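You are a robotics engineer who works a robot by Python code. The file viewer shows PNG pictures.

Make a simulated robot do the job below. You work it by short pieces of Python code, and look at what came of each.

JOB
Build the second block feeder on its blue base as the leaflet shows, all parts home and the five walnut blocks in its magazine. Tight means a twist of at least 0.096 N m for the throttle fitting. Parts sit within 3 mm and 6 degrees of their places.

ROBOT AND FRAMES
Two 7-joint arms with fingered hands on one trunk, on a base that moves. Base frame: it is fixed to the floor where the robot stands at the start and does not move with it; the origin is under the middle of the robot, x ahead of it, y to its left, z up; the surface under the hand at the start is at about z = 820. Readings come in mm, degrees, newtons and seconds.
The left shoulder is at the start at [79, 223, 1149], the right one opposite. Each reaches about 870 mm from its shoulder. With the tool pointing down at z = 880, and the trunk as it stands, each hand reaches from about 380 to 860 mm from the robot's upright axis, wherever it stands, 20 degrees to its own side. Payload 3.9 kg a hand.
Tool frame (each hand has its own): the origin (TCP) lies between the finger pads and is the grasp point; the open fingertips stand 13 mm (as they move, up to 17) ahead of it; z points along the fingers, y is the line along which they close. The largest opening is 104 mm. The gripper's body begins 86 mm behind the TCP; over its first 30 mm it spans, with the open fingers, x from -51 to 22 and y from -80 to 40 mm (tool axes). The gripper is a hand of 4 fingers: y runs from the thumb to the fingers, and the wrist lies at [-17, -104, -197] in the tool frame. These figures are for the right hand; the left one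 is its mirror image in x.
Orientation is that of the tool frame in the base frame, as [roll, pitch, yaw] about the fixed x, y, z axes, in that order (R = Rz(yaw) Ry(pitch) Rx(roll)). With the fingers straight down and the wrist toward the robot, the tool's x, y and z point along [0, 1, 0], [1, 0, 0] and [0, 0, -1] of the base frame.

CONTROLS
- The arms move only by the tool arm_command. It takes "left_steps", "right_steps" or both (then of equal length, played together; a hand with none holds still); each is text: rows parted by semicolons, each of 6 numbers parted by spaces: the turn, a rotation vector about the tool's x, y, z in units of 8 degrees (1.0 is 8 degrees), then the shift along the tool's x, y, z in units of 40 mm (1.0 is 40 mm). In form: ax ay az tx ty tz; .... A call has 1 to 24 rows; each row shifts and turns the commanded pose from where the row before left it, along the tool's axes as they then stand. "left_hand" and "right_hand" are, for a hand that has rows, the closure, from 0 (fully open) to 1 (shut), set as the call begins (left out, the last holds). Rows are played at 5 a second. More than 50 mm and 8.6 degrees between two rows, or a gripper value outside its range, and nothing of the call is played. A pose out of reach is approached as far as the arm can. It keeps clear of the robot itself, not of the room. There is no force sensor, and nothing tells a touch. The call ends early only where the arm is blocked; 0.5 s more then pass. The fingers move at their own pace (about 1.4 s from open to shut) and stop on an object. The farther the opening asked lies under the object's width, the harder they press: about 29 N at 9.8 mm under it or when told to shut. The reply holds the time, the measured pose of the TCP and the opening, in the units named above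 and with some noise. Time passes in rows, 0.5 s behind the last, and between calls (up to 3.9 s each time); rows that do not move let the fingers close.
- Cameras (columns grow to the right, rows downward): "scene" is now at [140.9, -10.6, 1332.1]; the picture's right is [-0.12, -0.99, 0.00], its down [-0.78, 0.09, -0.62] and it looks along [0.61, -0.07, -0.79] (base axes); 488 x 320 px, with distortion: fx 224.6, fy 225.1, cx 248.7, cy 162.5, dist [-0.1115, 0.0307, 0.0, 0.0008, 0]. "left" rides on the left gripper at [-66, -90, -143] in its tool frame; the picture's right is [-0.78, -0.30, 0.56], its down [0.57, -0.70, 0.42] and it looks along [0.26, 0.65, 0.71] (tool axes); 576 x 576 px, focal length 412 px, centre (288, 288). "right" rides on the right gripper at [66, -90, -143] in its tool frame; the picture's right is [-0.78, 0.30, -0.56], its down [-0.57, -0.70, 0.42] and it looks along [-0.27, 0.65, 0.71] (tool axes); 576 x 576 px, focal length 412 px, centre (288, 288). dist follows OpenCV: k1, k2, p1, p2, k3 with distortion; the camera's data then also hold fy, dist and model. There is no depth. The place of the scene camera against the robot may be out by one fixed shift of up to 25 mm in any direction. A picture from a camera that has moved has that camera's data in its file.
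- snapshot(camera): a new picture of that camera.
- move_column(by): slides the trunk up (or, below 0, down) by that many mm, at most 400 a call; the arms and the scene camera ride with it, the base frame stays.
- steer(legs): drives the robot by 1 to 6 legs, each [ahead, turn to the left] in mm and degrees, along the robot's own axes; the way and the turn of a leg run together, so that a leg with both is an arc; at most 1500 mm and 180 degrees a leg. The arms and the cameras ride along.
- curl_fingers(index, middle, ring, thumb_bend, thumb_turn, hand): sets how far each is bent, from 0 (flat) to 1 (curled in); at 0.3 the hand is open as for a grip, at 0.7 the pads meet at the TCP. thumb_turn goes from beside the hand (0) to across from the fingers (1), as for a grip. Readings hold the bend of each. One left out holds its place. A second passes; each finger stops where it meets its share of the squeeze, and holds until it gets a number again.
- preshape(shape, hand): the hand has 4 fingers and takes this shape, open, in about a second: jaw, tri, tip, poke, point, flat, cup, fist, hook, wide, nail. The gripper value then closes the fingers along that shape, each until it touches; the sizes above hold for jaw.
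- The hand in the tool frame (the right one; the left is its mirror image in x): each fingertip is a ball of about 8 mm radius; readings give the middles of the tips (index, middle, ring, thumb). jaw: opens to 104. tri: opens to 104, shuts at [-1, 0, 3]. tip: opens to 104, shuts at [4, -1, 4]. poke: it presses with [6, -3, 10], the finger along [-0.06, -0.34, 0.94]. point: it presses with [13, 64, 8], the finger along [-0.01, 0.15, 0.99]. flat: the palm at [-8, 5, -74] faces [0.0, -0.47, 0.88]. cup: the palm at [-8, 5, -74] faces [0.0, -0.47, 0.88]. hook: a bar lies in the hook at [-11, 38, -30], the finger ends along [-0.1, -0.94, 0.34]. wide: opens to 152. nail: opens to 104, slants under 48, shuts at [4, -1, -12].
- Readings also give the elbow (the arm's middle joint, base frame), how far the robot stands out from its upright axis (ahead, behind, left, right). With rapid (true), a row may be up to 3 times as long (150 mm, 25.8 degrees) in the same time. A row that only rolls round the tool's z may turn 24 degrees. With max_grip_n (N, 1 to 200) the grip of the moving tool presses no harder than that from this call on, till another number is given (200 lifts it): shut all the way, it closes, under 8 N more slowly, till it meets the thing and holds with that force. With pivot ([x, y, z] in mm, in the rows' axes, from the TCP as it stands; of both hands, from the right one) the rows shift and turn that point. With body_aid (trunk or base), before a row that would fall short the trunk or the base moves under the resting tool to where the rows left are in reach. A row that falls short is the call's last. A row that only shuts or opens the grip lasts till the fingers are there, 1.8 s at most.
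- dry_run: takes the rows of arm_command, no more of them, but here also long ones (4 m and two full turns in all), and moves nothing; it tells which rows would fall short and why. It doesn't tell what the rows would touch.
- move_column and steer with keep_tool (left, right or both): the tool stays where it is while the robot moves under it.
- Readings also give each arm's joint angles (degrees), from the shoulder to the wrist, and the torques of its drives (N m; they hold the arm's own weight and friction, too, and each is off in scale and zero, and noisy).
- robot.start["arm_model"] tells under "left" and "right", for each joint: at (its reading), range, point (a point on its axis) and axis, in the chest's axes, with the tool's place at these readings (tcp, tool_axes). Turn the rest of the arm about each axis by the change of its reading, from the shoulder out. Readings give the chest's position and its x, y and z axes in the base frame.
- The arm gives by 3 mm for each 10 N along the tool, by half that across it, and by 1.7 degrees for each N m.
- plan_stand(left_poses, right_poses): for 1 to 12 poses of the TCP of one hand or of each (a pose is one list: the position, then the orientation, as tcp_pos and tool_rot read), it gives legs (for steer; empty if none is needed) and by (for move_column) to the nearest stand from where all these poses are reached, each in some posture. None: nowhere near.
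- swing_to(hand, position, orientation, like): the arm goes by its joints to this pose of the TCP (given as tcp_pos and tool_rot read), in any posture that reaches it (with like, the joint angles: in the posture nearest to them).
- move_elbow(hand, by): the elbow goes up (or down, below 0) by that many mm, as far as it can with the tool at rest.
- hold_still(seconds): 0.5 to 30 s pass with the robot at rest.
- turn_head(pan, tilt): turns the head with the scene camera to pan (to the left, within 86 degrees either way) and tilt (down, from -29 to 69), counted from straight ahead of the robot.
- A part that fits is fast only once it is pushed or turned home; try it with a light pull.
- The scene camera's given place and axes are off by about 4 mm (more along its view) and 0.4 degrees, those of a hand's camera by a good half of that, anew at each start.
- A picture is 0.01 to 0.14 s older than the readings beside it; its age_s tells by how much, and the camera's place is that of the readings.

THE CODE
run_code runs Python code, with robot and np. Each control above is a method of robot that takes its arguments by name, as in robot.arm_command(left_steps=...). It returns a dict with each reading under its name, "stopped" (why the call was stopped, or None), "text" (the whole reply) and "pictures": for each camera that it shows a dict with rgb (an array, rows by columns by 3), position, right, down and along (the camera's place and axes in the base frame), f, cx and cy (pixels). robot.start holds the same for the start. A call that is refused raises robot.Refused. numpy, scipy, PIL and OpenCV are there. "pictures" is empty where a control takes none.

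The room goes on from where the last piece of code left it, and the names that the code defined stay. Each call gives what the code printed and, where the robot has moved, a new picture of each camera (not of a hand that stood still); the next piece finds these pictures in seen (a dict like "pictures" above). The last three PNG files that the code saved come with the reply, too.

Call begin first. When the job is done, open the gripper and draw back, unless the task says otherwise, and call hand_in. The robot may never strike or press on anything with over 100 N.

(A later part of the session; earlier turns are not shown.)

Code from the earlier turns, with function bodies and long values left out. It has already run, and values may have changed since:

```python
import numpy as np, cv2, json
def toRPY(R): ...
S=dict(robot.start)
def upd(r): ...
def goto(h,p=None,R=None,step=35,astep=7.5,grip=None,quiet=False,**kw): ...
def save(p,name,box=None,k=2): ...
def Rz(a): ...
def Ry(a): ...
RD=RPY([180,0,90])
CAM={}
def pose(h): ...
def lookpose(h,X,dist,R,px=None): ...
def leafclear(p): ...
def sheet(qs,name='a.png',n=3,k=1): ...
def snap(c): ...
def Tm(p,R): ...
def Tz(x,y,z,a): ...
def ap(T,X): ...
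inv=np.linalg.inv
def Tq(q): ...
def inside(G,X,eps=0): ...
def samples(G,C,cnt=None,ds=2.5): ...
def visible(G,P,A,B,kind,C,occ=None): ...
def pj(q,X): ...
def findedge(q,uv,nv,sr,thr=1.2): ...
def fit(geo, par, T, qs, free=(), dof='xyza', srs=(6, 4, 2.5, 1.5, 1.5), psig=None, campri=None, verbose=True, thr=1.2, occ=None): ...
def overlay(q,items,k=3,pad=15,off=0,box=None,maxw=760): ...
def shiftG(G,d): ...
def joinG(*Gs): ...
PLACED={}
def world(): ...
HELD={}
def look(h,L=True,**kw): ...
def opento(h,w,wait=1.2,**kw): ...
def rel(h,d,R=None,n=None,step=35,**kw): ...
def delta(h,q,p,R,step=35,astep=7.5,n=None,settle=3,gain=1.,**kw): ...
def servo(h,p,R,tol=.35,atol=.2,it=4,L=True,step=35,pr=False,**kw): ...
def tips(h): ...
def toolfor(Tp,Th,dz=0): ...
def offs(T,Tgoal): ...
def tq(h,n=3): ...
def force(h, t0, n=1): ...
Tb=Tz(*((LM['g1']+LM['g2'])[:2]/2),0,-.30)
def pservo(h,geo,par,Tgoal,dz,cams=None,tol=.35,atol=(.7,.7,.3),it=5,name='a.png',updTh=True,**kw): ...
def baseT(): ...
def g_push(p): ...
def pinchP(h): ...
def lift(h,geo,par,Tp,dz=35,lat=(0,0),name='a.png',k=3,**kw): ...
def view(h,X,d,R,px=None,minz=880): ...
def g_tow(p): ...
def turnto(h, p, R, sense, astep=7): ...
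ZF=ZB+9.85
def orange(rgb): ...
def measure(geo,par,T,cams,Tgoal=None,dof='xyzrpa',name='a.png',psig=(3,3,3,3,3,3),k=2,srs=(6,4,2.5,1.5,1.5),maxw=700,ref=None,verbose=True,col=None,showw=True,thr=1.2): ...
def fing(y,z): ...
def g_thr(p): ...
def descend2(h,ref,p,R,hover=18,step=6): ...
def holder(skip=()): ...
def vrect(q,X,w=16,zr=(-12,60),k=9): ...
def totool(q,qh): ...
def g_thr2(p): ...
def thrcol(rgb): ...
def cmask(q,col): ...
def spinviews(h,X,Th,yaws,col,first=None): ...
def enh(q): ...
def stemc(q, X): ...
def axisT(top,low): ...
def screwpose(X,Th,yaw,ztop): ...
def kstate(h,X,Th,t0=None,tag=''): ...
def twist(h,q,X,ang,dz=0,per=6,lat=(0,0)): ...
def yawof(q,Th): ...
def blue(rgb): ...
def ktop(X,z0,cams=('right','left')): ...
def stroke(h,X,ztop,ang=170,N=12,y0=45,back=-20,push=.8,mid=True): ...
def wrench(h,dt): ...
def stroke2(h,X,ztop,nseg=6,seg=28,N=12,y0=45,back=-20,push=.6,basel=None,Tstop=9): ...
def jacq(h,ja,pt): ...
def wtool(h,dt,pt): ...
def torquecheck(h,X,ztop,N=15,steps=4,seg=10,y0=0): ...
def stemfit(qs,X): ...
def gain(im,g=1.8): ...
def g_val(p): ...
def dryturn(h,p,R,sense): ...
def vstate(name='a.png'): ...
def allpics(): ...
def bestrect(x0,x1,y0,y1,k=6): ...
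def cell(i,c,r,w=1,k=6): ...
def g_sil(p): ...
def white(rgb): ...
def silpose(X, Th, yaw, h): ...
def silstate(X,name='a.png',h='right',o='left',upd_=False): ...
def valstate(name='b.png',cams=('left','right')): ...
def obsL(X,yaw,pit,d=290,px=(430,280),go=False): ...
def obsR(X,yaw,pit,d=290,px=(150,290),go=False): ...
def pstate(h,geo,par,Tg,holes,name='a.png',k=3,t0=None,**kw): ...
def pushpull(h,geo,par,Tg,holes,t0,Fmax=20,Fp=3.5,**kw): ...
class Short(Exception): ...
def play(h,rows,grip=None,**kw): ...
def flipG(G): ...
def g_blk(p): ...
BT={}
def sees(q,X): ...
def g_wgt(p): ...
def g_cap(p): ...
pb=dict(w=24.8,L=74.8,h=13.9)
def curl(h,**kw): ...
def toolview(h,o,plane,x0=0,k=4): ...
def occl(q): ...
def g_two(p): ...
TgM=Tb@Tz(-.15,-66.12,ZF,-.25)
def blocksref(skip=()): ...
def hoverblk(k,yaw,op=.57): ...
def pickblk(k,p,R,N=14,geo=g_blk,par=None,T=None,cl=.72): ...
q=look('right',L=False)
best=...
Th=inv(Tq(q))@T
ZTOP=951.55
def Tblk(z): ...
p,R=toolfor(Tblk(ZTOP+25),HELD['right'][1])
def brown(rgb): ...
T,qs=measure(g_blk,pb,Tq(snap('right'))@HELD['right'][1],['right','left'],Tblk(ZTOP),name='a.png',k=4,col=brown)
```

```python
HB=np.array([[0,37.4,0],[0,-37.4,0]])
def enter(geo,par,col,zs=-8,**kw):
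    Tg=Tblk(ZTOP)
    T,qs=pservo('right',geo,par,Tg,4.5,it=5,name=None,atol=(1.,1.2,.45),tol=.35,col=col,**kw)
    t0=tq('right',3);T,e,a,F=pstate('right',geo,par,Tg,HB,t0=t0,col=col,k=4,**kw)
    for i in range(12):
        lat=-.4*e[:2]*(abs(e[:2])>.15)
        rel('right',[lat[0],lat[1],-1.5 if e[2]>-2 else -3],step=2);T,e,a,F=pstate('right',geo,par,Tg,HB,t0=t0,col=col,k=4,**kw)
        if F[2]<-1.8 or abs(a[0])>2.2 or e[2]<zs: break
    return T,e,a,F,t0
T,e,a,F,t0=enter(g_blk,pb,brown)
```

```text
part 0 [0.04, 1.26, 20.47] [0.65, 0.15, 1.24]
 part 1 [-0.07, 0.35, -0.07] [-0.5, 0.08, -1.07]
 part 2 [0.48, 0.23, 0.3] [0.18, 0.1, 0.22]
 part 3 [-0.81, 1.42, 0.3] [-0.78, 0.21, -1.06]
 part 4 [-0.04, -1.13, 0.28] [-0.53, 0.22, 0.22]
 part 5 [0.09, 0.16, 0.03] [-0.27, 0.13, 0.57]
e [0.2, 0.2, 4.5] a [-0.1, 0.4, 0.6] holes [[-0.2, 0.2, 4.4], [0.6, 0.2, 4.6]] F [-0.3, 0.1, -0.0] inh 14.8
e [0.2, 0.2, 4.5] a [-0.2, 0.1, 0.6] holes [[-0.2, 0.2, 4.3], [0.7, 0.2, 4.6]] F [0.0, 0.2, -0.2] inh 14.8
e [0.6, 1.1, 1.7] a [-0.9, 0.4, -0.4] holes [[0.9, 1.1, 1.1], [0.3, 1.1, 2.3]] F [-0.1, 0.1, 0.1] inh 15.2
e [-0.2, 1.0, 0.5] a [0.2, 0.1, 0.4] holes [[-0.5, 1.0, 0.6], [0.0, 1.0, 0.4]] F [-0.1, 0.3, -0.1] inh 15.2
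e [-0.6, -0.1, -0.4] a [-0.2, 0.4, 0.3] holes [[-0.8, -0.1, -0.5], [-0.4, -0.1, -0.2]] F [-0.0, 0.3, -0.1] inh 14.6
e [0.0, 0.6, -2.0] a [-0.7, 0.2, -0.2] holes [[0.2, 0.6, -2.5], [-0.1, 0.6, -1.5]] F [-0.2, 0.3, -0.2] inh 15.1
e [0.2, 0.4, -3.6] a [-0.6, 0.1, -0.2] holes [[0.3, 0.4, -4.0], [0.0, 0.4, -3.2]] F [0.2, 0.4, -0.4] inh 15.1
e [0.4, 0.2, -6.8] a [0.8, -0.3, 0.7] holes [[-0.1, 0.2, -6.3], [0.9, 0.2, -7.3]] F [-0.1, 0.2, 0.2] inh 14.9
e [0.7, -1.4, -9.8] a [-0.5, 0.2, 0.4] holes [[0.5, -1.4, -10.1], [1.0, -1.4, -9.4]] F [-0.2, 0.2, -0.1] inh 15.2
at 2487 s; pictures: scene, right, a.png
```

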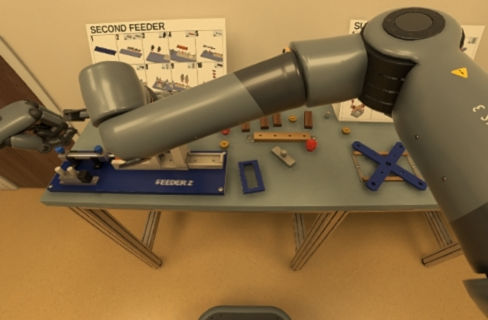

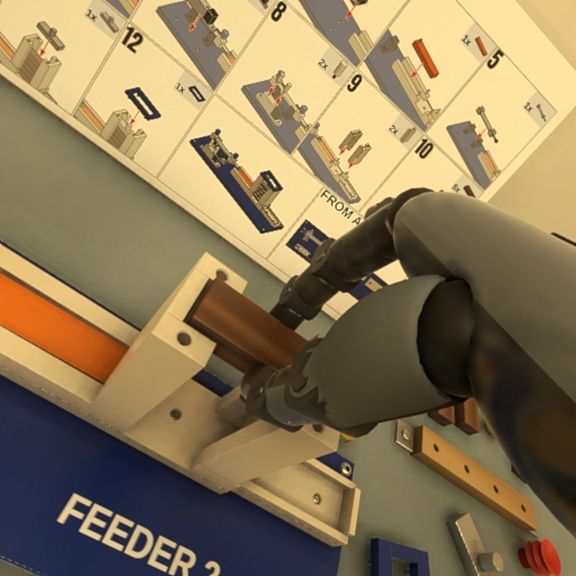

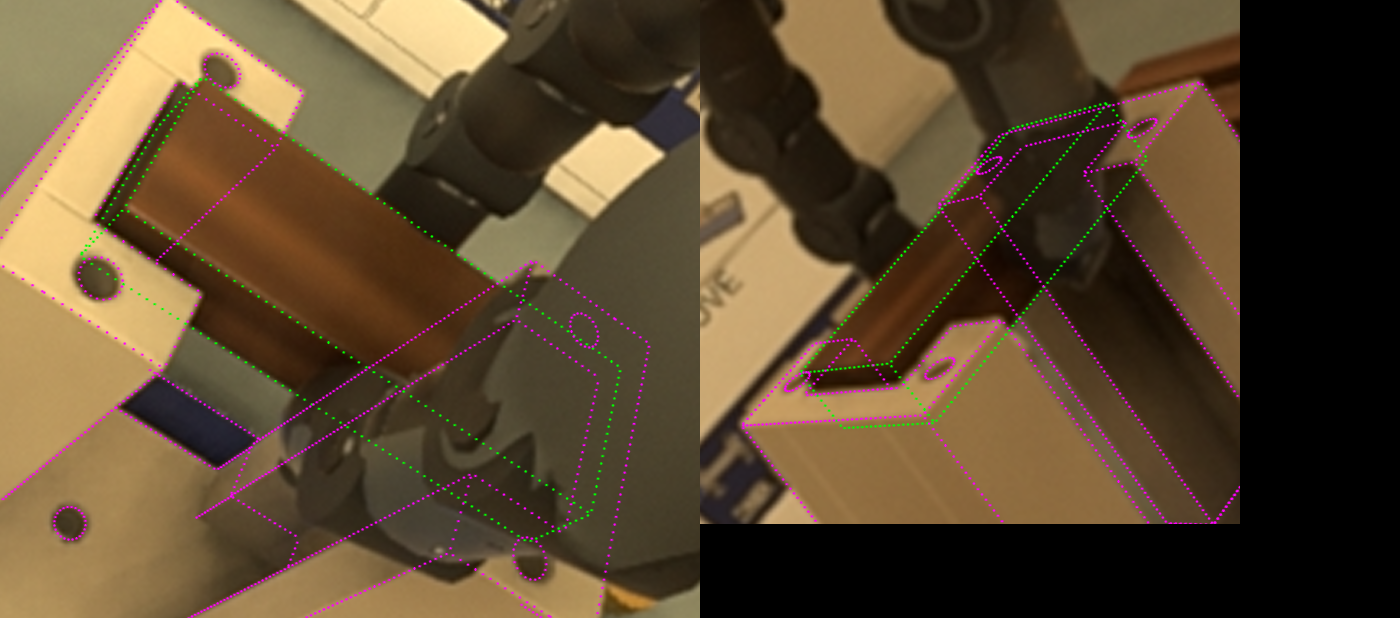

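```python
def lower(zb,t0,step=6,Fs=2.):
    Th=HELD['right'][1]
    for i in range(30):
        q=look('right');T=Tq(q)@Th;Tg=Tblk(zb);e=T[:3,3]-Tg[:3,3];F=force('right',t0,2)
        print(' z %.1f'%T[2,3],'tcp %.1f'%q['tcp'][2],e[:2].round(1).tolist(),F.round(1).tolist())
        if e[2]<.6 or F[2]<-Fs or np.hypot(*F[:2])>3: break
        lat=-.45*e[:2]*(abs(e[:2])>.25)
        delta('right',q,q['tcp']+[lat[0],lat[1],-min(step,max(e[2],1.))],q['R'],step=3,settle=2)
    return T,F
T,F=lower(875,t0)
ql=look('left');qr=look('right')
sheet([overlay(x,[(g_blk(pb),T),(joinG(PLACED['towA'],PLACED['towB']),Tb)],k=3,maxw=800,box=b) for x,b in ((ql,(300,140,570,450)),(qr,(60,170,400,500)))],'a.png',n=2)
```

```text
z 941.8 tcp 956.2 [0.7, -1.2] [-0.5, -0.1, 0.3]
 z 935.8 tcp 950.2 [-0.4, -0.7] [-0.8, -0.2, 0.2]
 z 929.4 tcp 943.8 [0.1, -0.2] [-0.9, -0.5, 0.8]
 z 923.8 tcp 938.2 [0.3, -0.9] [-0.4, 0.2, -0.4]
 z 917.3 tcp 931.7 [0.1, 0.2] [-1.0, -0.4, 0.5]
 z 910.7 tcp 925.1 [-0.5, -0.4] [-1.0, -0.1, 0.2]
 z 905.1 tcp 919.5 [-0.2, 0.1] [-0.7, 0.2, -0.3]
 z 899.3 tcp 913.7 [0.2, 0.6] [-1.3, -0.5, 0.5]
 z 893.4 tcp 907.8 [-0.4, 0.2] [-1.3, -0.4, 0.3]
 z 887.6 tcp 901.9 [0.0, -0.2] [-1.3, -0.5, 0.4]
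 z 880.7 tcp 895.1 [0.1, -0.8] [-1.6, -0.6, 0.6]
 z 874.3 tcp 888.7 [0.6, -0.3] [-1.7, -0.5, 0.6]
at 2505 s; pictures: scene, right, a.png
```

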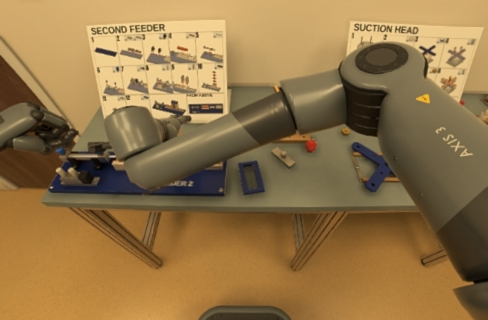

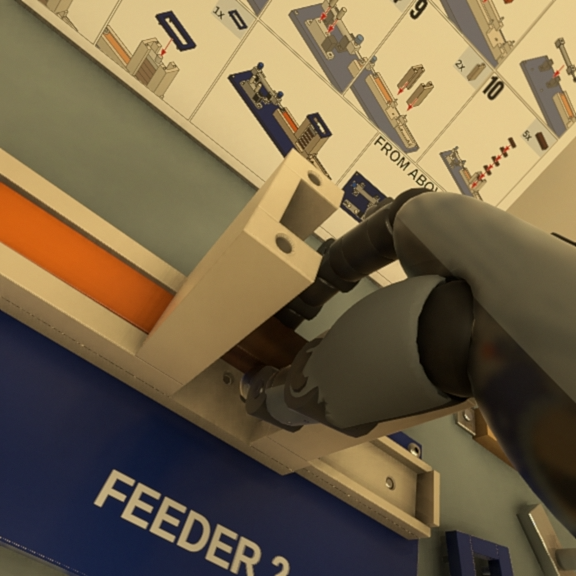

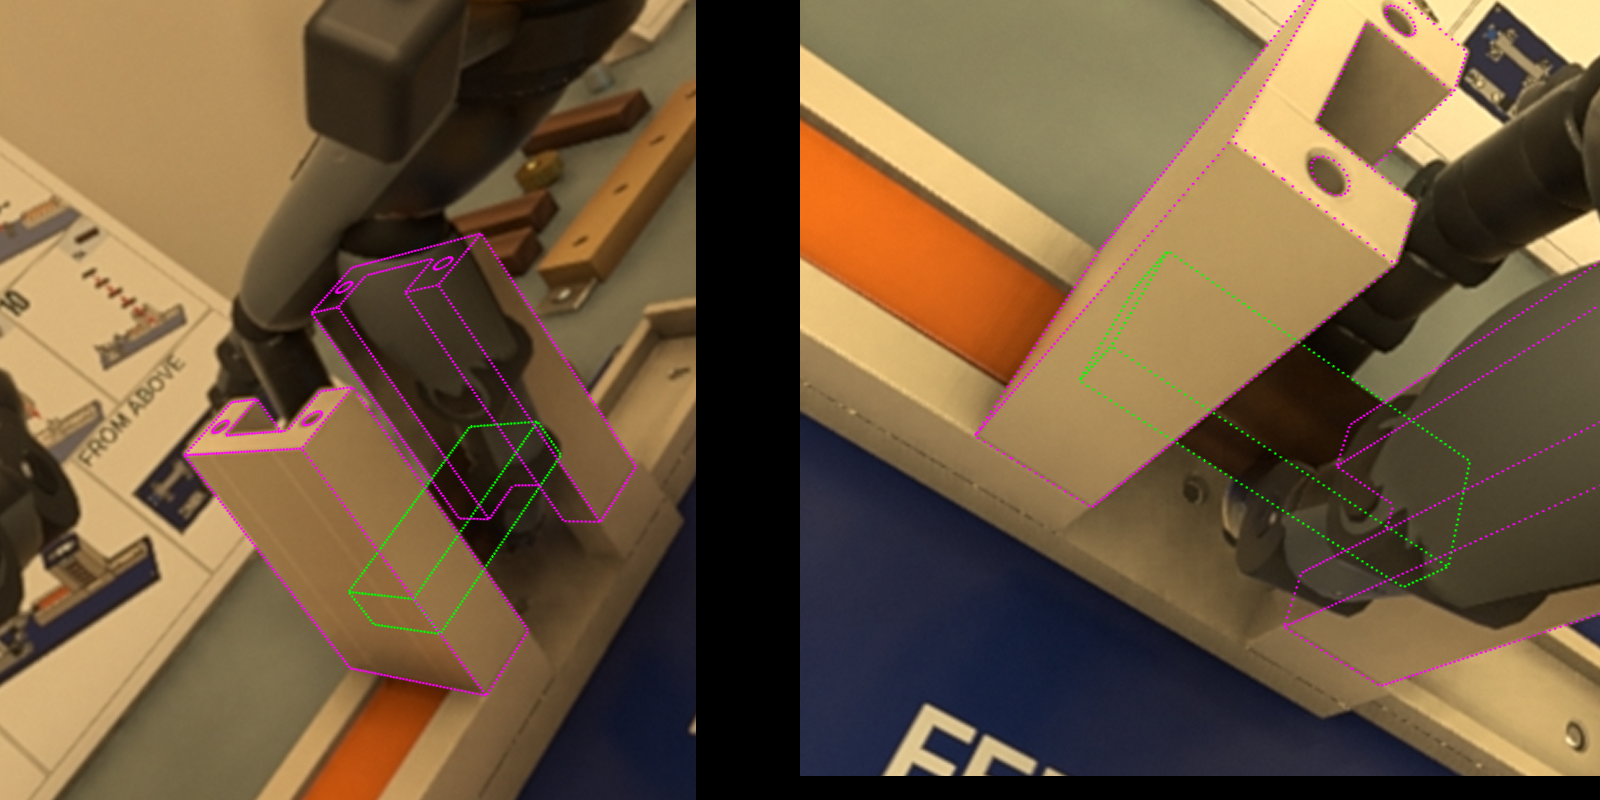

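```python
t1=tq('right',3)
for i in range(5):
    rel('right',[0,0,-1.4],step=2);F=force('right',t1,3);q=look('right');T=Tq(q)@HELD['right'][1];print(F,T[:3,3].round(1),q['tcp'][2])
    if F[2]<-1.: rel('right',[0,0,1.5],step=2);break
def relblk(op=.5):
    curl('right',index=op,thumb_bend=op);upd(robot.hold_still(seconds=.7));HELD.pop('right',None);tips('right')
    q=look('right');n=int(np.ceil((1000-q['tcp'][2])/12));p0=q['tcp'].copy()
    delta('right',q,[p0[0],p0[1],1000],q['R'],step=8)
relblk()
ql=look('left');qr=look('right')
Tk,_=fit(g_blk,pb,TgM,[cmask(dict(x),brown) for x in (ql,qr)],dof='xyzrpa',psig=[1,3,2,2,2,1],campri=.15,occ=lambda X:inside(world(),ap(inv(Tb),X),.3));print(offs(Tk,TgM))
sheet([overlay(x,[(g_blk(pb),Tk),(joinG(PLACED['towA'],PLACED['towB']),Tb)],k=3,maxw=800) for x in (ql,qr)],'a.png',n=2)
```

```text
[ 0.3  0.5 -0.5] [420.3 594.5 874. ] 888.4201198850936
[ 0.   0.2 -0.8] [420.4 593.6 873. ] 887.4175759081079
[-0.5  0.5 -3.3] [420.  593.7 872.3] 886.6945965714164
{'index': 0.5, 'thumb_bend': 0.5} -> [[9.6, 31.2, 6.1], [-11.6, 105.4, -19.6], [-37.5, 94.8, -21.4], [8.3, -39.8, 5.3]] [0.51, 0.0, 0.01, 0.35, 0.94] w 55.7
right w 68.6 [[9.6, 31.2, 6.1], [-11.6, 105.4, -19.6], [-39.0, 97.9, -25.1], [6.8, -52.0, 2.1]] [0.51, 0.0, 0.0, 0.35, 0.94]
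fit n [35, 20] inl 0.91 med 0.14 pos [419.59, 595.05, 846.18] rpy [-0.07, -0.36, -0.94] sd [0.47, 0.39, 0.5, 0.87, 0.91, 0.69] {} off 0.0
(array([-0. ,  1.3,  0.8]), array([-0.1, -0.4, -0.4]))
at 2517 s; pictures: scene, right, a.png
```

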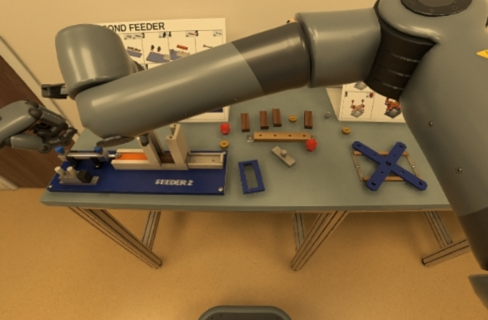

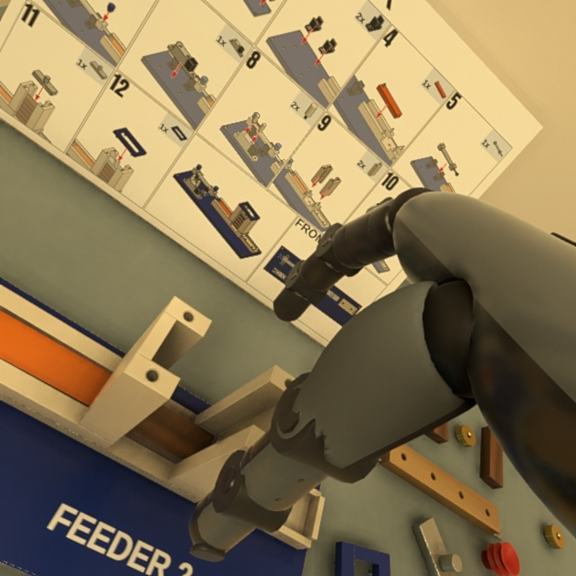

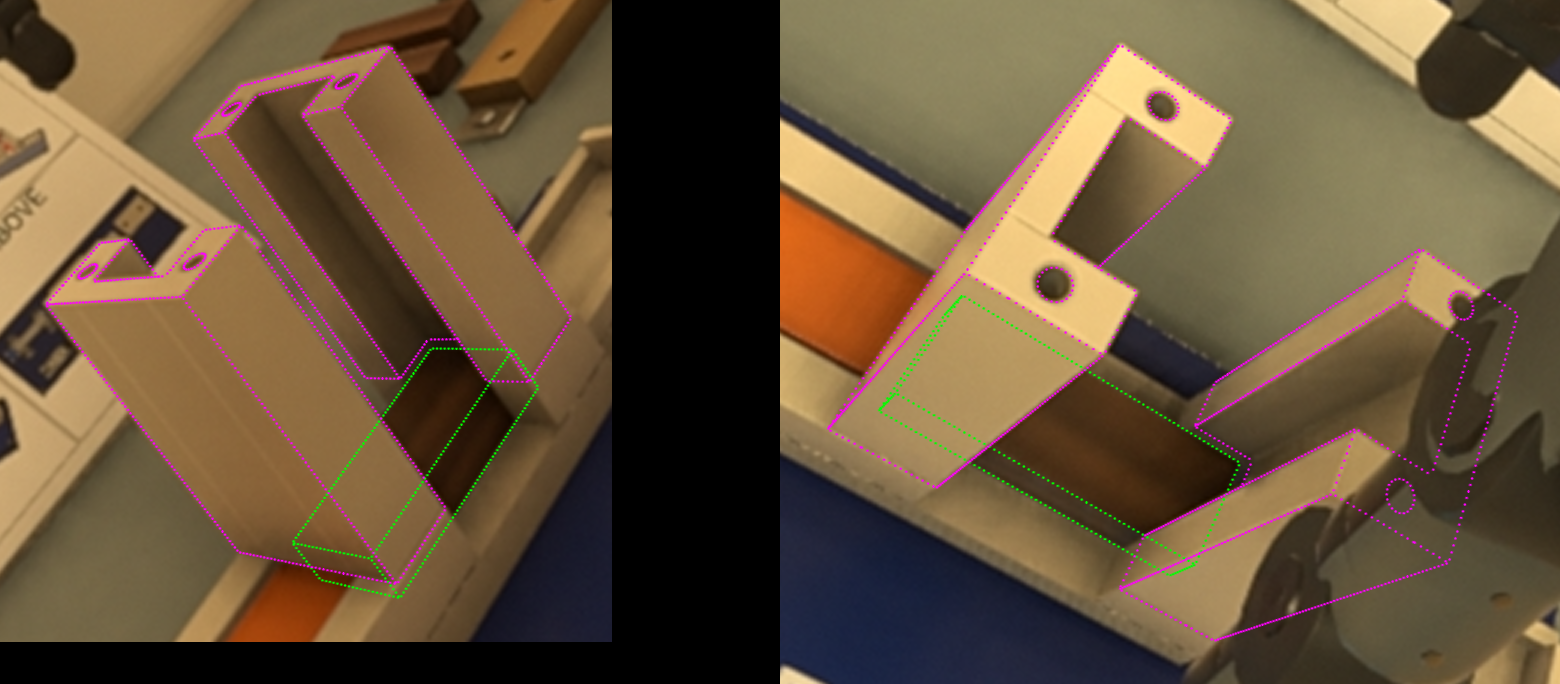

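```python
def resetpinch(op=.57):
    curl('right',index=op,thumb_bend=op);upd(robot.hold_still(seconds=.5))
    t=np.array(S['right_fingertips'])
    if abs(t[0,1]+t[3,1]+3)>3.5 or abs(t[0,2]-t[3,2])>2.2 or abs(t[0,0]-t[3,0])>3:
        upd(robot.preshape(shape='tip',hand='right'));opento('right',40,2)
        upd(robot.curl_fingers(hand='right',middle=0.,ring=0.));upd(robot.hold_still(seconds=3))
        upd(robot.curl_fingers(hand='right',thumb_turn=.94));curl('right',index=op,thumb_bend=op)
goto('right',[400,430,1020],RD,quiet=True)
resetpinch()
R=Rz(88)@Ry(-25)@RD;p=lookpose('right',ap(Tb,[0,-104,855]),290,R,(130,290));print(p,ap(Tm(p,R),[[-11,115,-11],[-40,105,-15],[8,-30,13],[8,27,13]]).round())
```

```text
{'index': 0.57, 'thumb_bend': 0.57} -> [[9.3, 26.1, 3.8], [-11.6, 105.4, -19.6], [-38.5, 97.2, -23.3], [6.2, -44.7, 5.3]] [0.56, 0.0, 0.0, 0.35, 0.95] w 55.8
{'index': 0.57, 'thumb_bend': 0.57} -> [[9.0, 25.8, 4.0], [-11.2, 82.4, -7.2], [-35.6, 70.0, -11.6], [7.5, -29.0, 3.3]] [0.56, 0.16, 0.23, 0.56, 0.95] w 39.3
[490.9 456.1 932.1] [[505. 555. 991.]
 [534. 543. 990.]
 [482. 435. 908.]
 [484. 486. 932.]]
at 2531 s; pictures: scene, right
```

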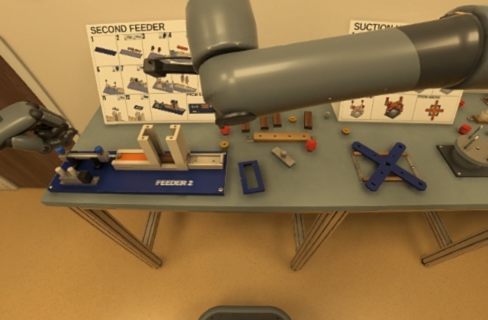

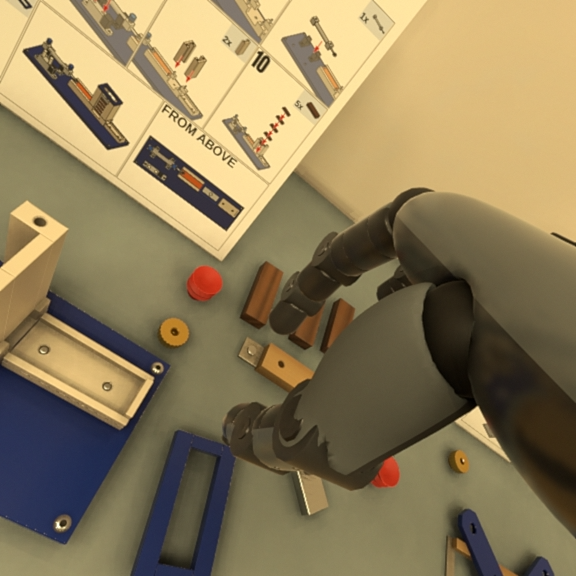

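```python
goto('right',p+[0,0,70],R,quiet=True);goto('right',p,R,step=20);tips('right')
qe=look('right')
Tk,_=fit(g_blk,pb,TgM,[cmask(dict(x),brown) for x in (ql,qr,qe)],dof='xya',psig=[1,4,2,2,2,1],campri=.15,occ=lambda X:inside(world(),ap(inv(Tb),X),.3));print(offs(Tk,TgM))
c=pj(qe,ap(Tb,[[0,-104,850]]))[0];bx=np.clip([c[0]-50,c[1]-50,c[0]+50,c[1]+50],0,576).astype(int)
im=np.array(overlay(qe,[(g_blk(pb),TgM),(world(),Tb)],k=7,maxw=800,box=bx));save((255*(im/255.)**.6).astype(np.uint8),'a.png',k=1)
```

```text
right at [491.2 453.9 931.3] err [ 0.3 -2.2 -0.8] ang 0.3 w 40.2
right w 40.2 [[9.0, 25.8, 4.0], [-10.2, 105.1, -19.5], [-39.3, 97.0, -24.4], [7.7, -29.1, 2.8]] [0.56, 0.01, 0.0, 0.41, 0.95]
fit n [35, 17, 6] inl 0.86 med 0.27 pos [420.02, 595.42, 845.35] rpy [0.0, 0.0, -0.91] sd [0.21, 0.47, 0.45] {} off 0.1
(array([0.4, 1.7, 0. ]), array([ 0. ,  0. , -0.4]))
at 2536 s; pictures: scene, right, a.png
```

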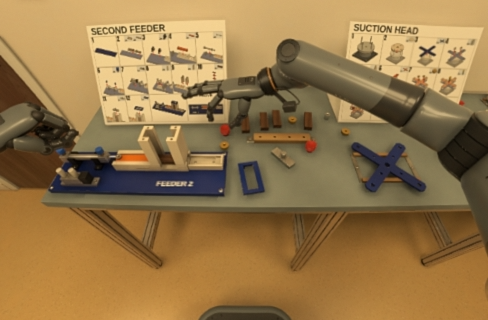

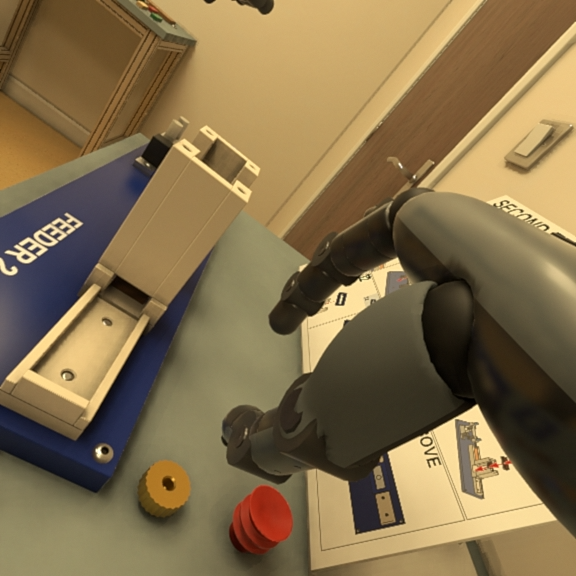

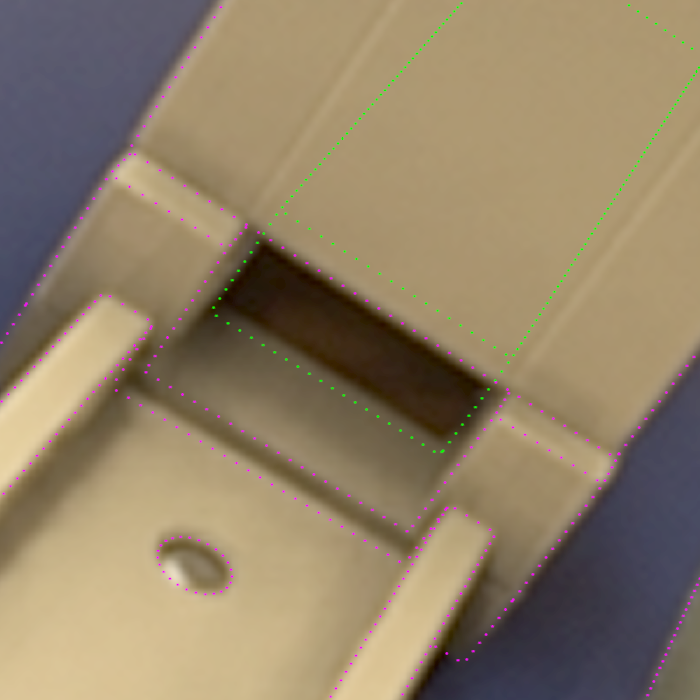

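```python
goto('right',[480,430,1020],quiet=True)
turnto('right',[560,390,1020],Rz(-86)@RD,-1)
p,R=hoverblk(1,-86)
print('camera clear of leaflet',leafclear(p+R@CAM['right'][0]))
```

```text
right turned -174 [-0.3  2.9  1.3] [-0.  -0.1  0.3] [100.9, 9.0, -82.5, 44.5, 78.0, -115.6, 134.8]
!! right hand out of reach, approached as far as the arm can: row 1 (row 1: the arm is stretched; short by 5.0 mm and 0.0 degrees)
Traceback (most recent call last):
  File "code219", line 3, in <module>
    p,R=hoverblk(1,-86)
        ~~~~~~~~^^^^^^^
  File "code210", line 13, in hoverblk
    goto('right',[p[0],p[1],max(p0[2],1000)],R,quiet=True)
    ~~~~^^^^^^^^^^^^^^^^^^^^^^^^^^^^^^^^^^^^^^^^^^^^^^^^^^
  File "code3", line 29, in goto
    r=play(h,mkrows(p0,R0,p,R,step,astep),grip,**kw)
  File "code198", line 12, in play
    if STRICT[0]: raise Short(h)
                  ^^^^^^^^^^^^^^
Short: right
at 2545 s; pictures: scene, right
```

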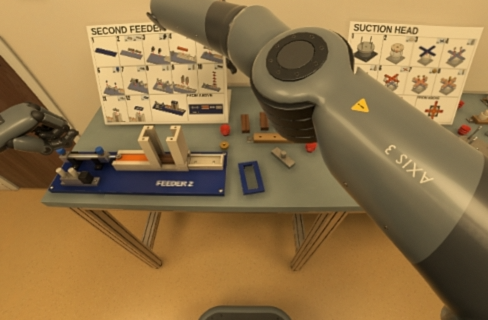

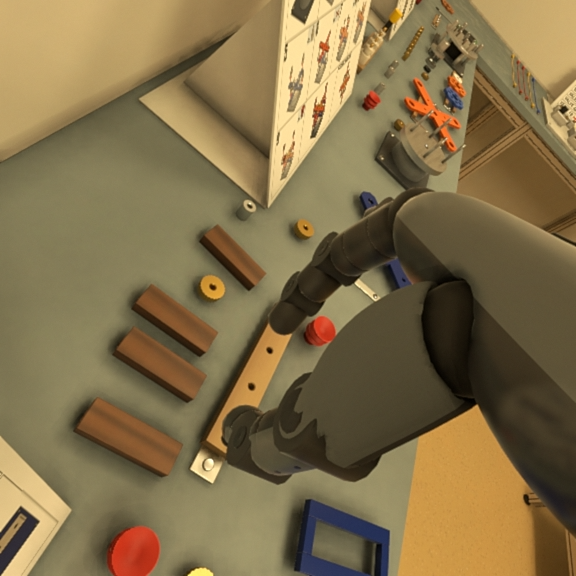

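```python
def shuttle(n):
    b=baseT();upd(robot.steer(legs=[[float(n-b[0]),0]]));print('base',baseT())
goto('right',[480,390,1020],quiet=True)
shuttle(0)
p,R=hoverblk(1,-86)
print('camera clear of leaflet',leafclear(p+R@CAM['right'][0]))
```

```text
base [  1.9 400.6   0. ]
every row is in reach
right fingertips at the last pose, as 
{'index': 0.57, 'thumb_bend': 0.57} -> [[9.0, 25.8, 4.0], [-10.2, 105.1, -19.5], [-39.3, 97.0, -24.4], [8.2, -29.0, 3.0]] [0.56, 0.01, 0.0, 0.4, 0.95] w 41.1
[ 0.7 -0.4  0.2] [ 1.5  1.3 28.9]
camera clear of leaflet 36.6436607686464
at 2552 s; pictures: scene, right, left, a.png
```

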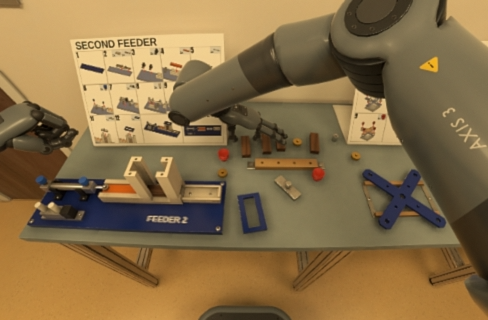

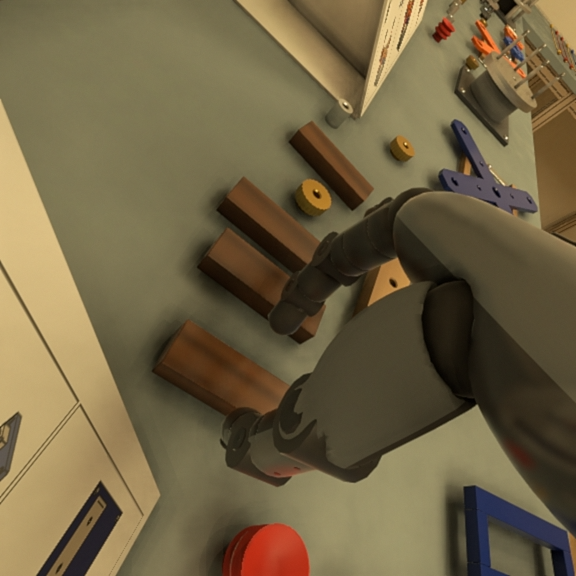

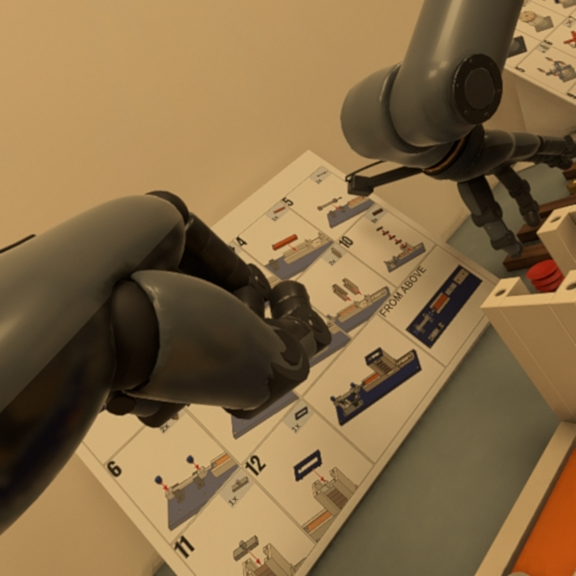

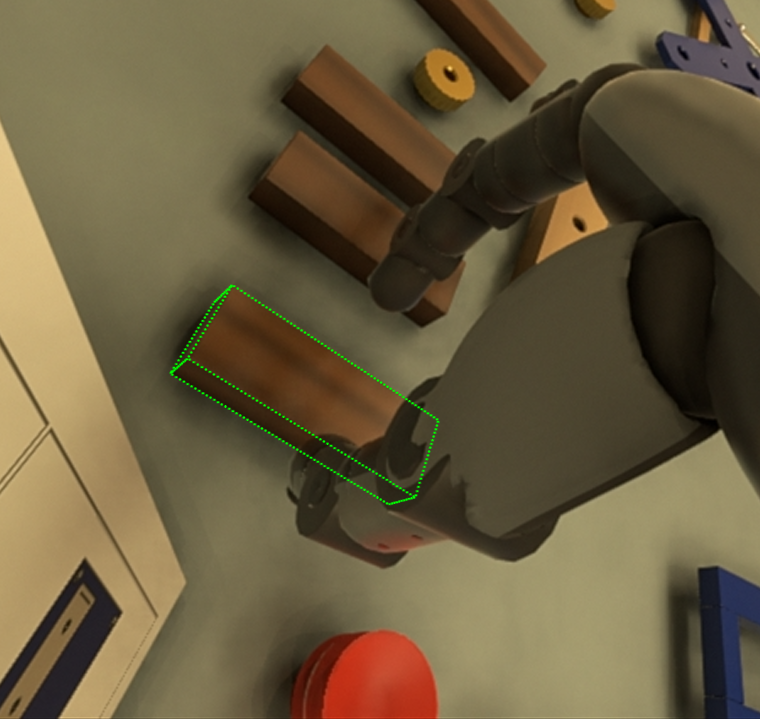

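```python
def fithand(geo,par,zc=8,col=None,name='a.png'):
    q=look('right',L=False);best=None;t=q['tips'];y0=(t[0][1]+t[3][1])/2
    for y in (y0-2,y0+1):
      for rl in (-8,0,8):
        Th0=Tm([8.5,y,zc],RD.T@Ry(rl))@Tz(0,0,-7,0)
        T,_=fit(geo,par,Tq(q)@Th0,[q],dof='xyzrpa',psig=(3,3,2,5,8,5),srs=(9,6,4,2.5,1.5,1.5),verbose=False)
        G=geo(par);C=ap(inv(T),q['position']);P,D,A,B,kind,cnt=samples(G,C);ok=visible(G,P,A,B,kind,C,None);W=ap(T,P);uv=pj(q,W);d=pj(q,W+.1*D@T[:3,:3].T)-uv;ln=np.linalg.norm(d,axis=1)
        ok&=q['mask'][np.clip(uv[:,1],0,575).astype(int),np.clip(uv[:,0],0,575).astype(int)]>0
        f,g,mag=findedge(q,uv[ok],(np.c_[d[:,1],-d[:,0]]/ln[:,None])[ok],2,1.2);sc=(g&(abs(f)<.6)).sum()
        if best is None or sc>best[0]: best=(sc,T)
    T=best[1];Th=inv(Tq(q))@T;print('in hand',best[0],Th[:3,3],toRPY(RD@Th[:3,:3]));HELD['right']=(geo(par),Th)
    save(overlay(q,[(geo(par),T)],k=4,maxw=700),name,k=1);return Th
def pickblk(k,p,R,N=14,geo=g_blk,par=None,T=None,cl=.72,zc=9):
    par=par or pb;T=BT[k] if T is None else T;ref=(geo(par),T)
    q=servo('right',p+[0,0,16],R,tol=.5,atol=.5,it=3,step=10,ref=ref,sig=.7)
    t0=tq('right',2);delta('right',q,p+[0,0,2],R,step=5,max_grip_n=N);q=look('right',ref=ref,sig=.7);F=force('right',t0,2);print(' at',(q['tcp']-p).round(1),F)
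    if F[2]<-3: raise Exception('touch')
    delta('right',q,p,R,step=2,gain=.85);q=look('right',ref=ref,sig=.7);F=force('right',t0,2);print(' at',(q['tcp']-p).round(1),F)
    if F[2]<-1.5: rel('right',[0,0,1.5]);print(force('right',t0,2))
    curl('right',index=cl,thumb_bend=cl);upd(robot.hold_still(seconds=.8));tips('right')
    rel('right',[0,0,30],step=8);tips('right');return fithand(geo,par,zc)
Th=pickblk(1,p,R)
```

```text
servo end 1 [580.1, 392.8, 850.1] [-0.24, -0.23, 0.3] [0.3, -0.12, -0.04]
 at [0.3 0.6 1.9] [ 0.2 -0.3  0.2]
 at [ 0.  -0.   0.7] [ 0.  -0.2 -0.3]
{'index': 0.72, 'thumb_bend': 0.72} -> [[9.1, 26.2, 6.1], [-10.2, 105.1, -19.5], [-39.3, 97.0, -24.4], [7.4, -9.9, 3.4]] [0.54, 0.01, 0.0, 0.42, 0.97] w 21.4
right w 21.3 [[9.0, 27.0, 5.7], [-10.2, 105.1, -19.5], [-39.3, 97.0, -24.4], [6.4, -9.4, 2.8]] [0.54, 0.01, 0.0, 0.74, 0.97]
right w 21.3 [[9.0, 27.0, 5.7], [-10.2, 105.1, -19.5], [-39.3, 97.0, -24.4], [6.4, -9.4, 2.8]] [0.53, 0.01, 0.0, 0.75, 0.97]
in hand 56 [ 8.6  9.7 14.1] [-0.4  1.7  1.9]
at 2560 s; pictures: scene, right, a.png
```

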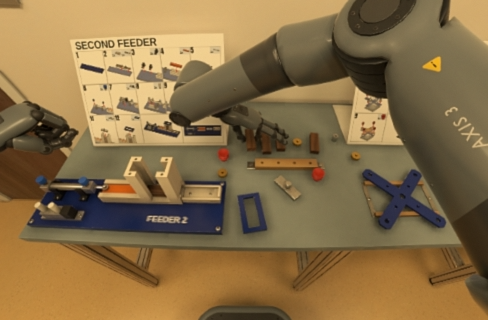

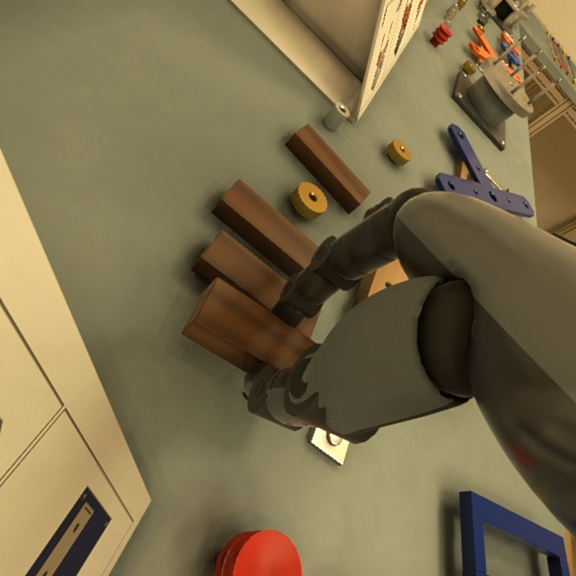

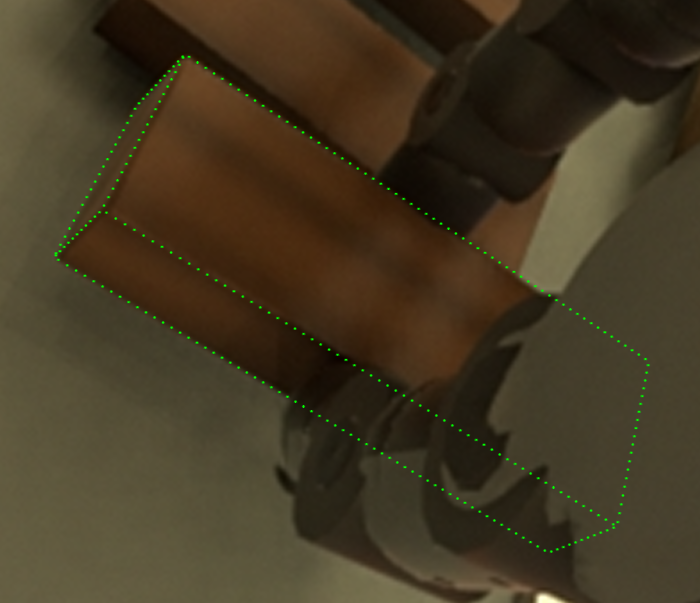

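```python
def carry(geo,par,col,sense,nb=-98,**kw):
    p0,R0=pose('right');goto('right',[p0[0],p0[1],p0[2]+50],step=20,quiet=True);goto('right',[min(p0[0],520),p0[1],1010],step=25,quiet=True)
    if abs(baseT()[0]-nb)>10: shuttle(nb)
    p,R=toolfor(Tblk(ZTOP+25),HELD['right'][1])
    turnto('right',[420,430,1010],R,sense)
    goto('right',[p[0],p[1],1005],R,step=25,quiet=True);goto('right',p,R,step=10,quiet=True);tips('right')
    T,qs=measure(geo,par,Tq(snap('right'))@HELD['right'][1],['right','left'],Tblk(ZTOP),name='a.png',k=4,col=col,**kw)
    qh=qs[0];HELD['right']=(geo(par),inv(Tq(qh))@T);return T
T=carry(g_blk,pb,brown,+1)
T,e,a,F,t0=enter(g_blk,pb,brown)
```

```text
base [-93.1 404.3   0.2]
right turned 83 [-0.1  0.9  1.2] [ 0.1 -0.1  0.1] [127.6, 47.5, -112.8, 125.7, 71.8, -60.0, 112.5]
right w 21.4 [[9.0, 27.0, 5.7], [-10.2, 105.1, -19.5], [-39.3, 97.0, -24.4], [6.4, -9.4, 2.8]] [0.53, 0.01, 0.0, 0.75, 0.97]
fit n [49, 83] inl 0.83 med 0.14 pos [419.69, 594.68, 975.42] rpy [0.16, 1.25, -0.68] sd [0.37, 0.23, 0.29, 0.27, 0.33, 0.33] {} off 0.0
 off goal [0.1, 0.98, 23.87] [0.17, 1.25, -0.13] cam shifts [[0.3, 0.5, -0.1], [-0.7, -0.5, -0.1]]
 part 0 [0.03, 0.98, 19.38] [0.18, 1.32, -0.11]
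 part 1 [-0.86, -0.66, -0.11] [-0.83, 0.05, -0.56]
 part 2 [0.77, -0.73, 0.34] [-0.03, -0.29, 0.49]
 part 3 [0.37, -0.04, -0.4] [0.45, -0.35, 1.17]
 part 4 [-0.25, -0.09, -0.76] [0.53, -0.48, 0.09]
e [-0.4, -0.1, 3.7] a [0.6, -0.4, 0.1] holes [[-0.5, -0.1, 4.1], [-0.3, -0.1, 3.3]] F [0.2, 0.1, -0.1] inh 15.3
e [-0.3, 0.2, 2.7] a [0.4, 0.0, -0.2] holes [[-0.2, 0.2, 3.0], [-0.4, 0.2, 2.4]] F [0.2, 0.3, -0.5] inh 15.1
e [0.1, 0.9, 1.2] a [1.0, -0.3, 0.2] holes [[-0.1, 0.9, 1.8], [0.2, 0.9, 0.5]] F [0.3, 0.2, -0.4] inh 15.2
e [0.2, 0.0, 0.3] a [-0.0, 0.3, -0.7] holes [[0.7, 0.0, 0.2], [-0.2, 0.0, 0.3]] F [0.2, 0.2, -0.5] inh 14.5
e [0.3, 0.3, -2.1] a [-0.1, -0.4, -0.7] holes [[0.8, 0.3, -2.2], [-0.1, 0.3, -2.0]] F [0.2, 0.2, -0.2] inh 14.8
e [0.3, -0.3, -4.3] a [-0.2, -0.2, -0.9] holes [[0.9, -0.3, -4.5], [-0.3, -0.3, -4.2]] F [0.2, 0.3, -0.3] inh 14.5
e [-0.1, 0.1, -7.7] a [0.5, -0.7, -0.5] holes [[0.2, 0.1, -7.4], [-0.4, 0.1, -8.0]] F [-0.1, -0.1, 0.2] inh 14.8
e [-0.1, -0.1, -9.4] a [-0.0, 0.0, -0.6] holes [[0.3, -0.1, -9.5], [-0.5, -0.1, -9.4]] F [0.3, 0.3, -0.4] inh 14.7
at 2584 s; pictures: scene, right, left, a.png
```

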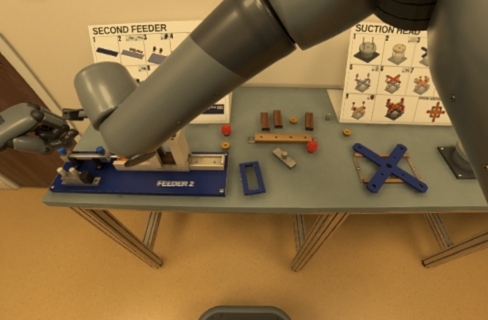

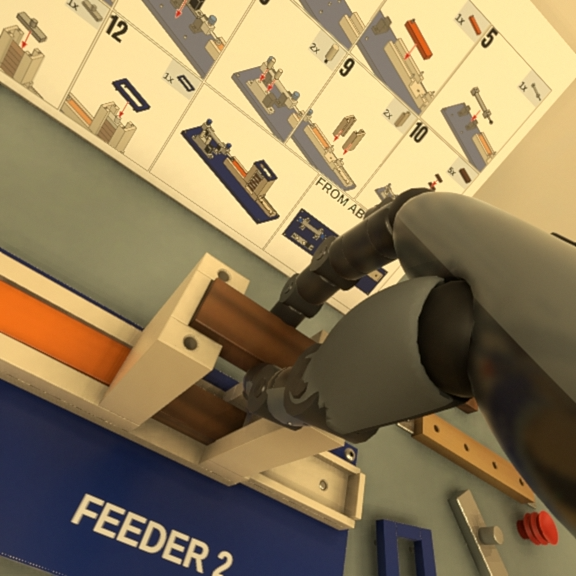

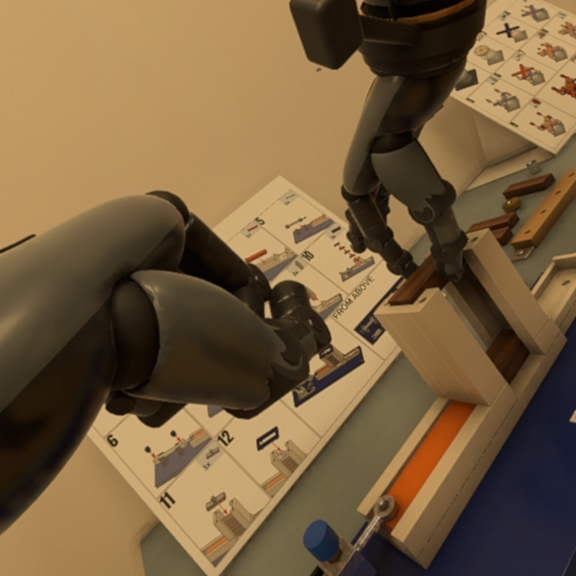

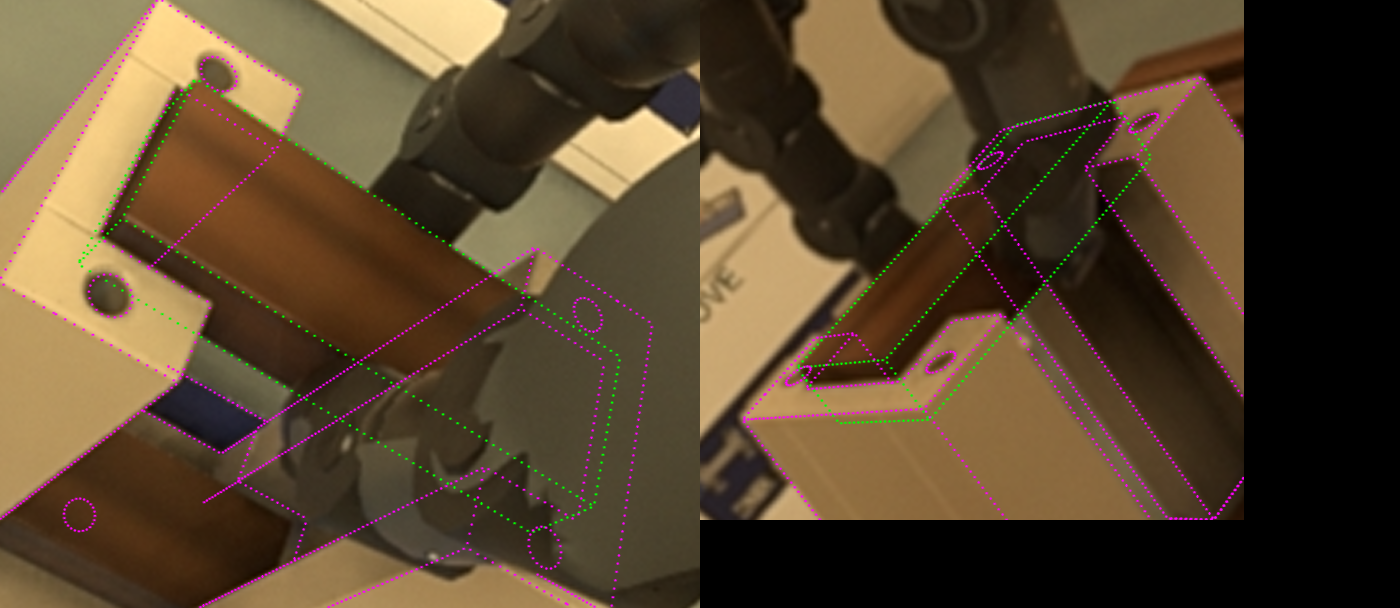

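```python
def setdown(zb,t0,creep=4,Fs=1.):
    T,F=lower(zb,t0,step=8)
    t1=tq('right',3)
    for i in range(creep):
        rel('right',[0,0,-1.3],step=2);F=force('right',t1,3);q=look('right');T=Tq(q)@HELD['right'][1];print(F,T[:3,3].round(1),q['tcp'][2].round(1))
        if F[2]<-Fs: rel('right',[0,0,1.],step=2);break
    return T
def stackview(n,name='a.png',extra=None):
    ql=look('left');qr=look('right');Tg=TgM@Tz(0,0,14*(n-1),0)
    Tk,_=fit(g_blk,pb,Tg,[cmask(dict(x),brown) for x in (ql,qr)],dof='xyzrpa',psig=[1,1,2,2,2,1],campri=.15,verbose=False,occ=lambda X:inside(world(),ap(inv(Tb),X),.3));print('top block',offs(Tk,Tg))
    ims=[np.array(overlay(x,[(g_blk(pb),Tk),(joinG(PLACED['towA'],PLACED['towB']),Tb)],k=3,maxw=700)) for x in (ql,qr)]
    sheet([(255*(im/255.)**.7).astype(np.uint8) for im in ims],name,n=2)
PLACED['b1']=shiftG(g_blk(pb),[0,-65.3,ZF+.3])
T=setdown(876,t0,creep=3);relblk();stackview(2)
```

```text
z 941.8 tcp 955.8 [0.0, -0.0] [-0.2, -0.2, 0.2]
 z 932.8 tcp 946.8 [0.4, 0.1] [-0.3, -0.3, 0.3]
 z 924.9 tcp 938.9 [-0.4, -0.1] [-1.0, -0.5, 0.7]
 z 916.8 tcp 930.8 [0.8, 0.6] [-0.6, -0.7, 0.8]
 z 908.8 tcp 922.8 [-1.1, 0.8] [-0.9, -0.3, 0.3]
 z 900.8 tcp 914.9 [-0.0, 0.2] [-0.4, -0.5, 0.1]
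 z 892.3 tcp 906.4 [0.3, 0.6] [-1.1, -1.0, 1.0]
 z 884.1 tcp 898.1 [-0.9, -0.8] [-0.7, -0.8, 0.3]
 z 876.3 tcp 890.3 [-0.1, 0.4] [-0.4, -0.7, -0.5]
[-0.1  0.2 -0.9] [419.5 594.2 875.2] 889.3
[-2.5 -0.1 -1.5] [421.5 593.3 874.6] 888.6
{'index': 0.5, 'thumb_bend': 0.5} -> [[10.0, 31.5, 6.2], [-10.2, 105.1, -19.5], [-39.8, 98.1, -24.8], [10.3, -21.5, 4.8]] [0.5, 0.01, 0.0, 0.38, 0.94] w 39.0
right w 38.7 [[10.0, 31.5, 6.2], [-10.2, 105.1, -19.5], [-39.8, 98.1, -24.8], [10.3, -21.5, 4.8]] [0.5, 0.01, 0.0, 0.38, 0.94]
top block (array([ 0.6, -0.5,  1.6]), array([-0. , -0.1, -0.3]))
at 2607 s; pictures: scene, right, a.png
```

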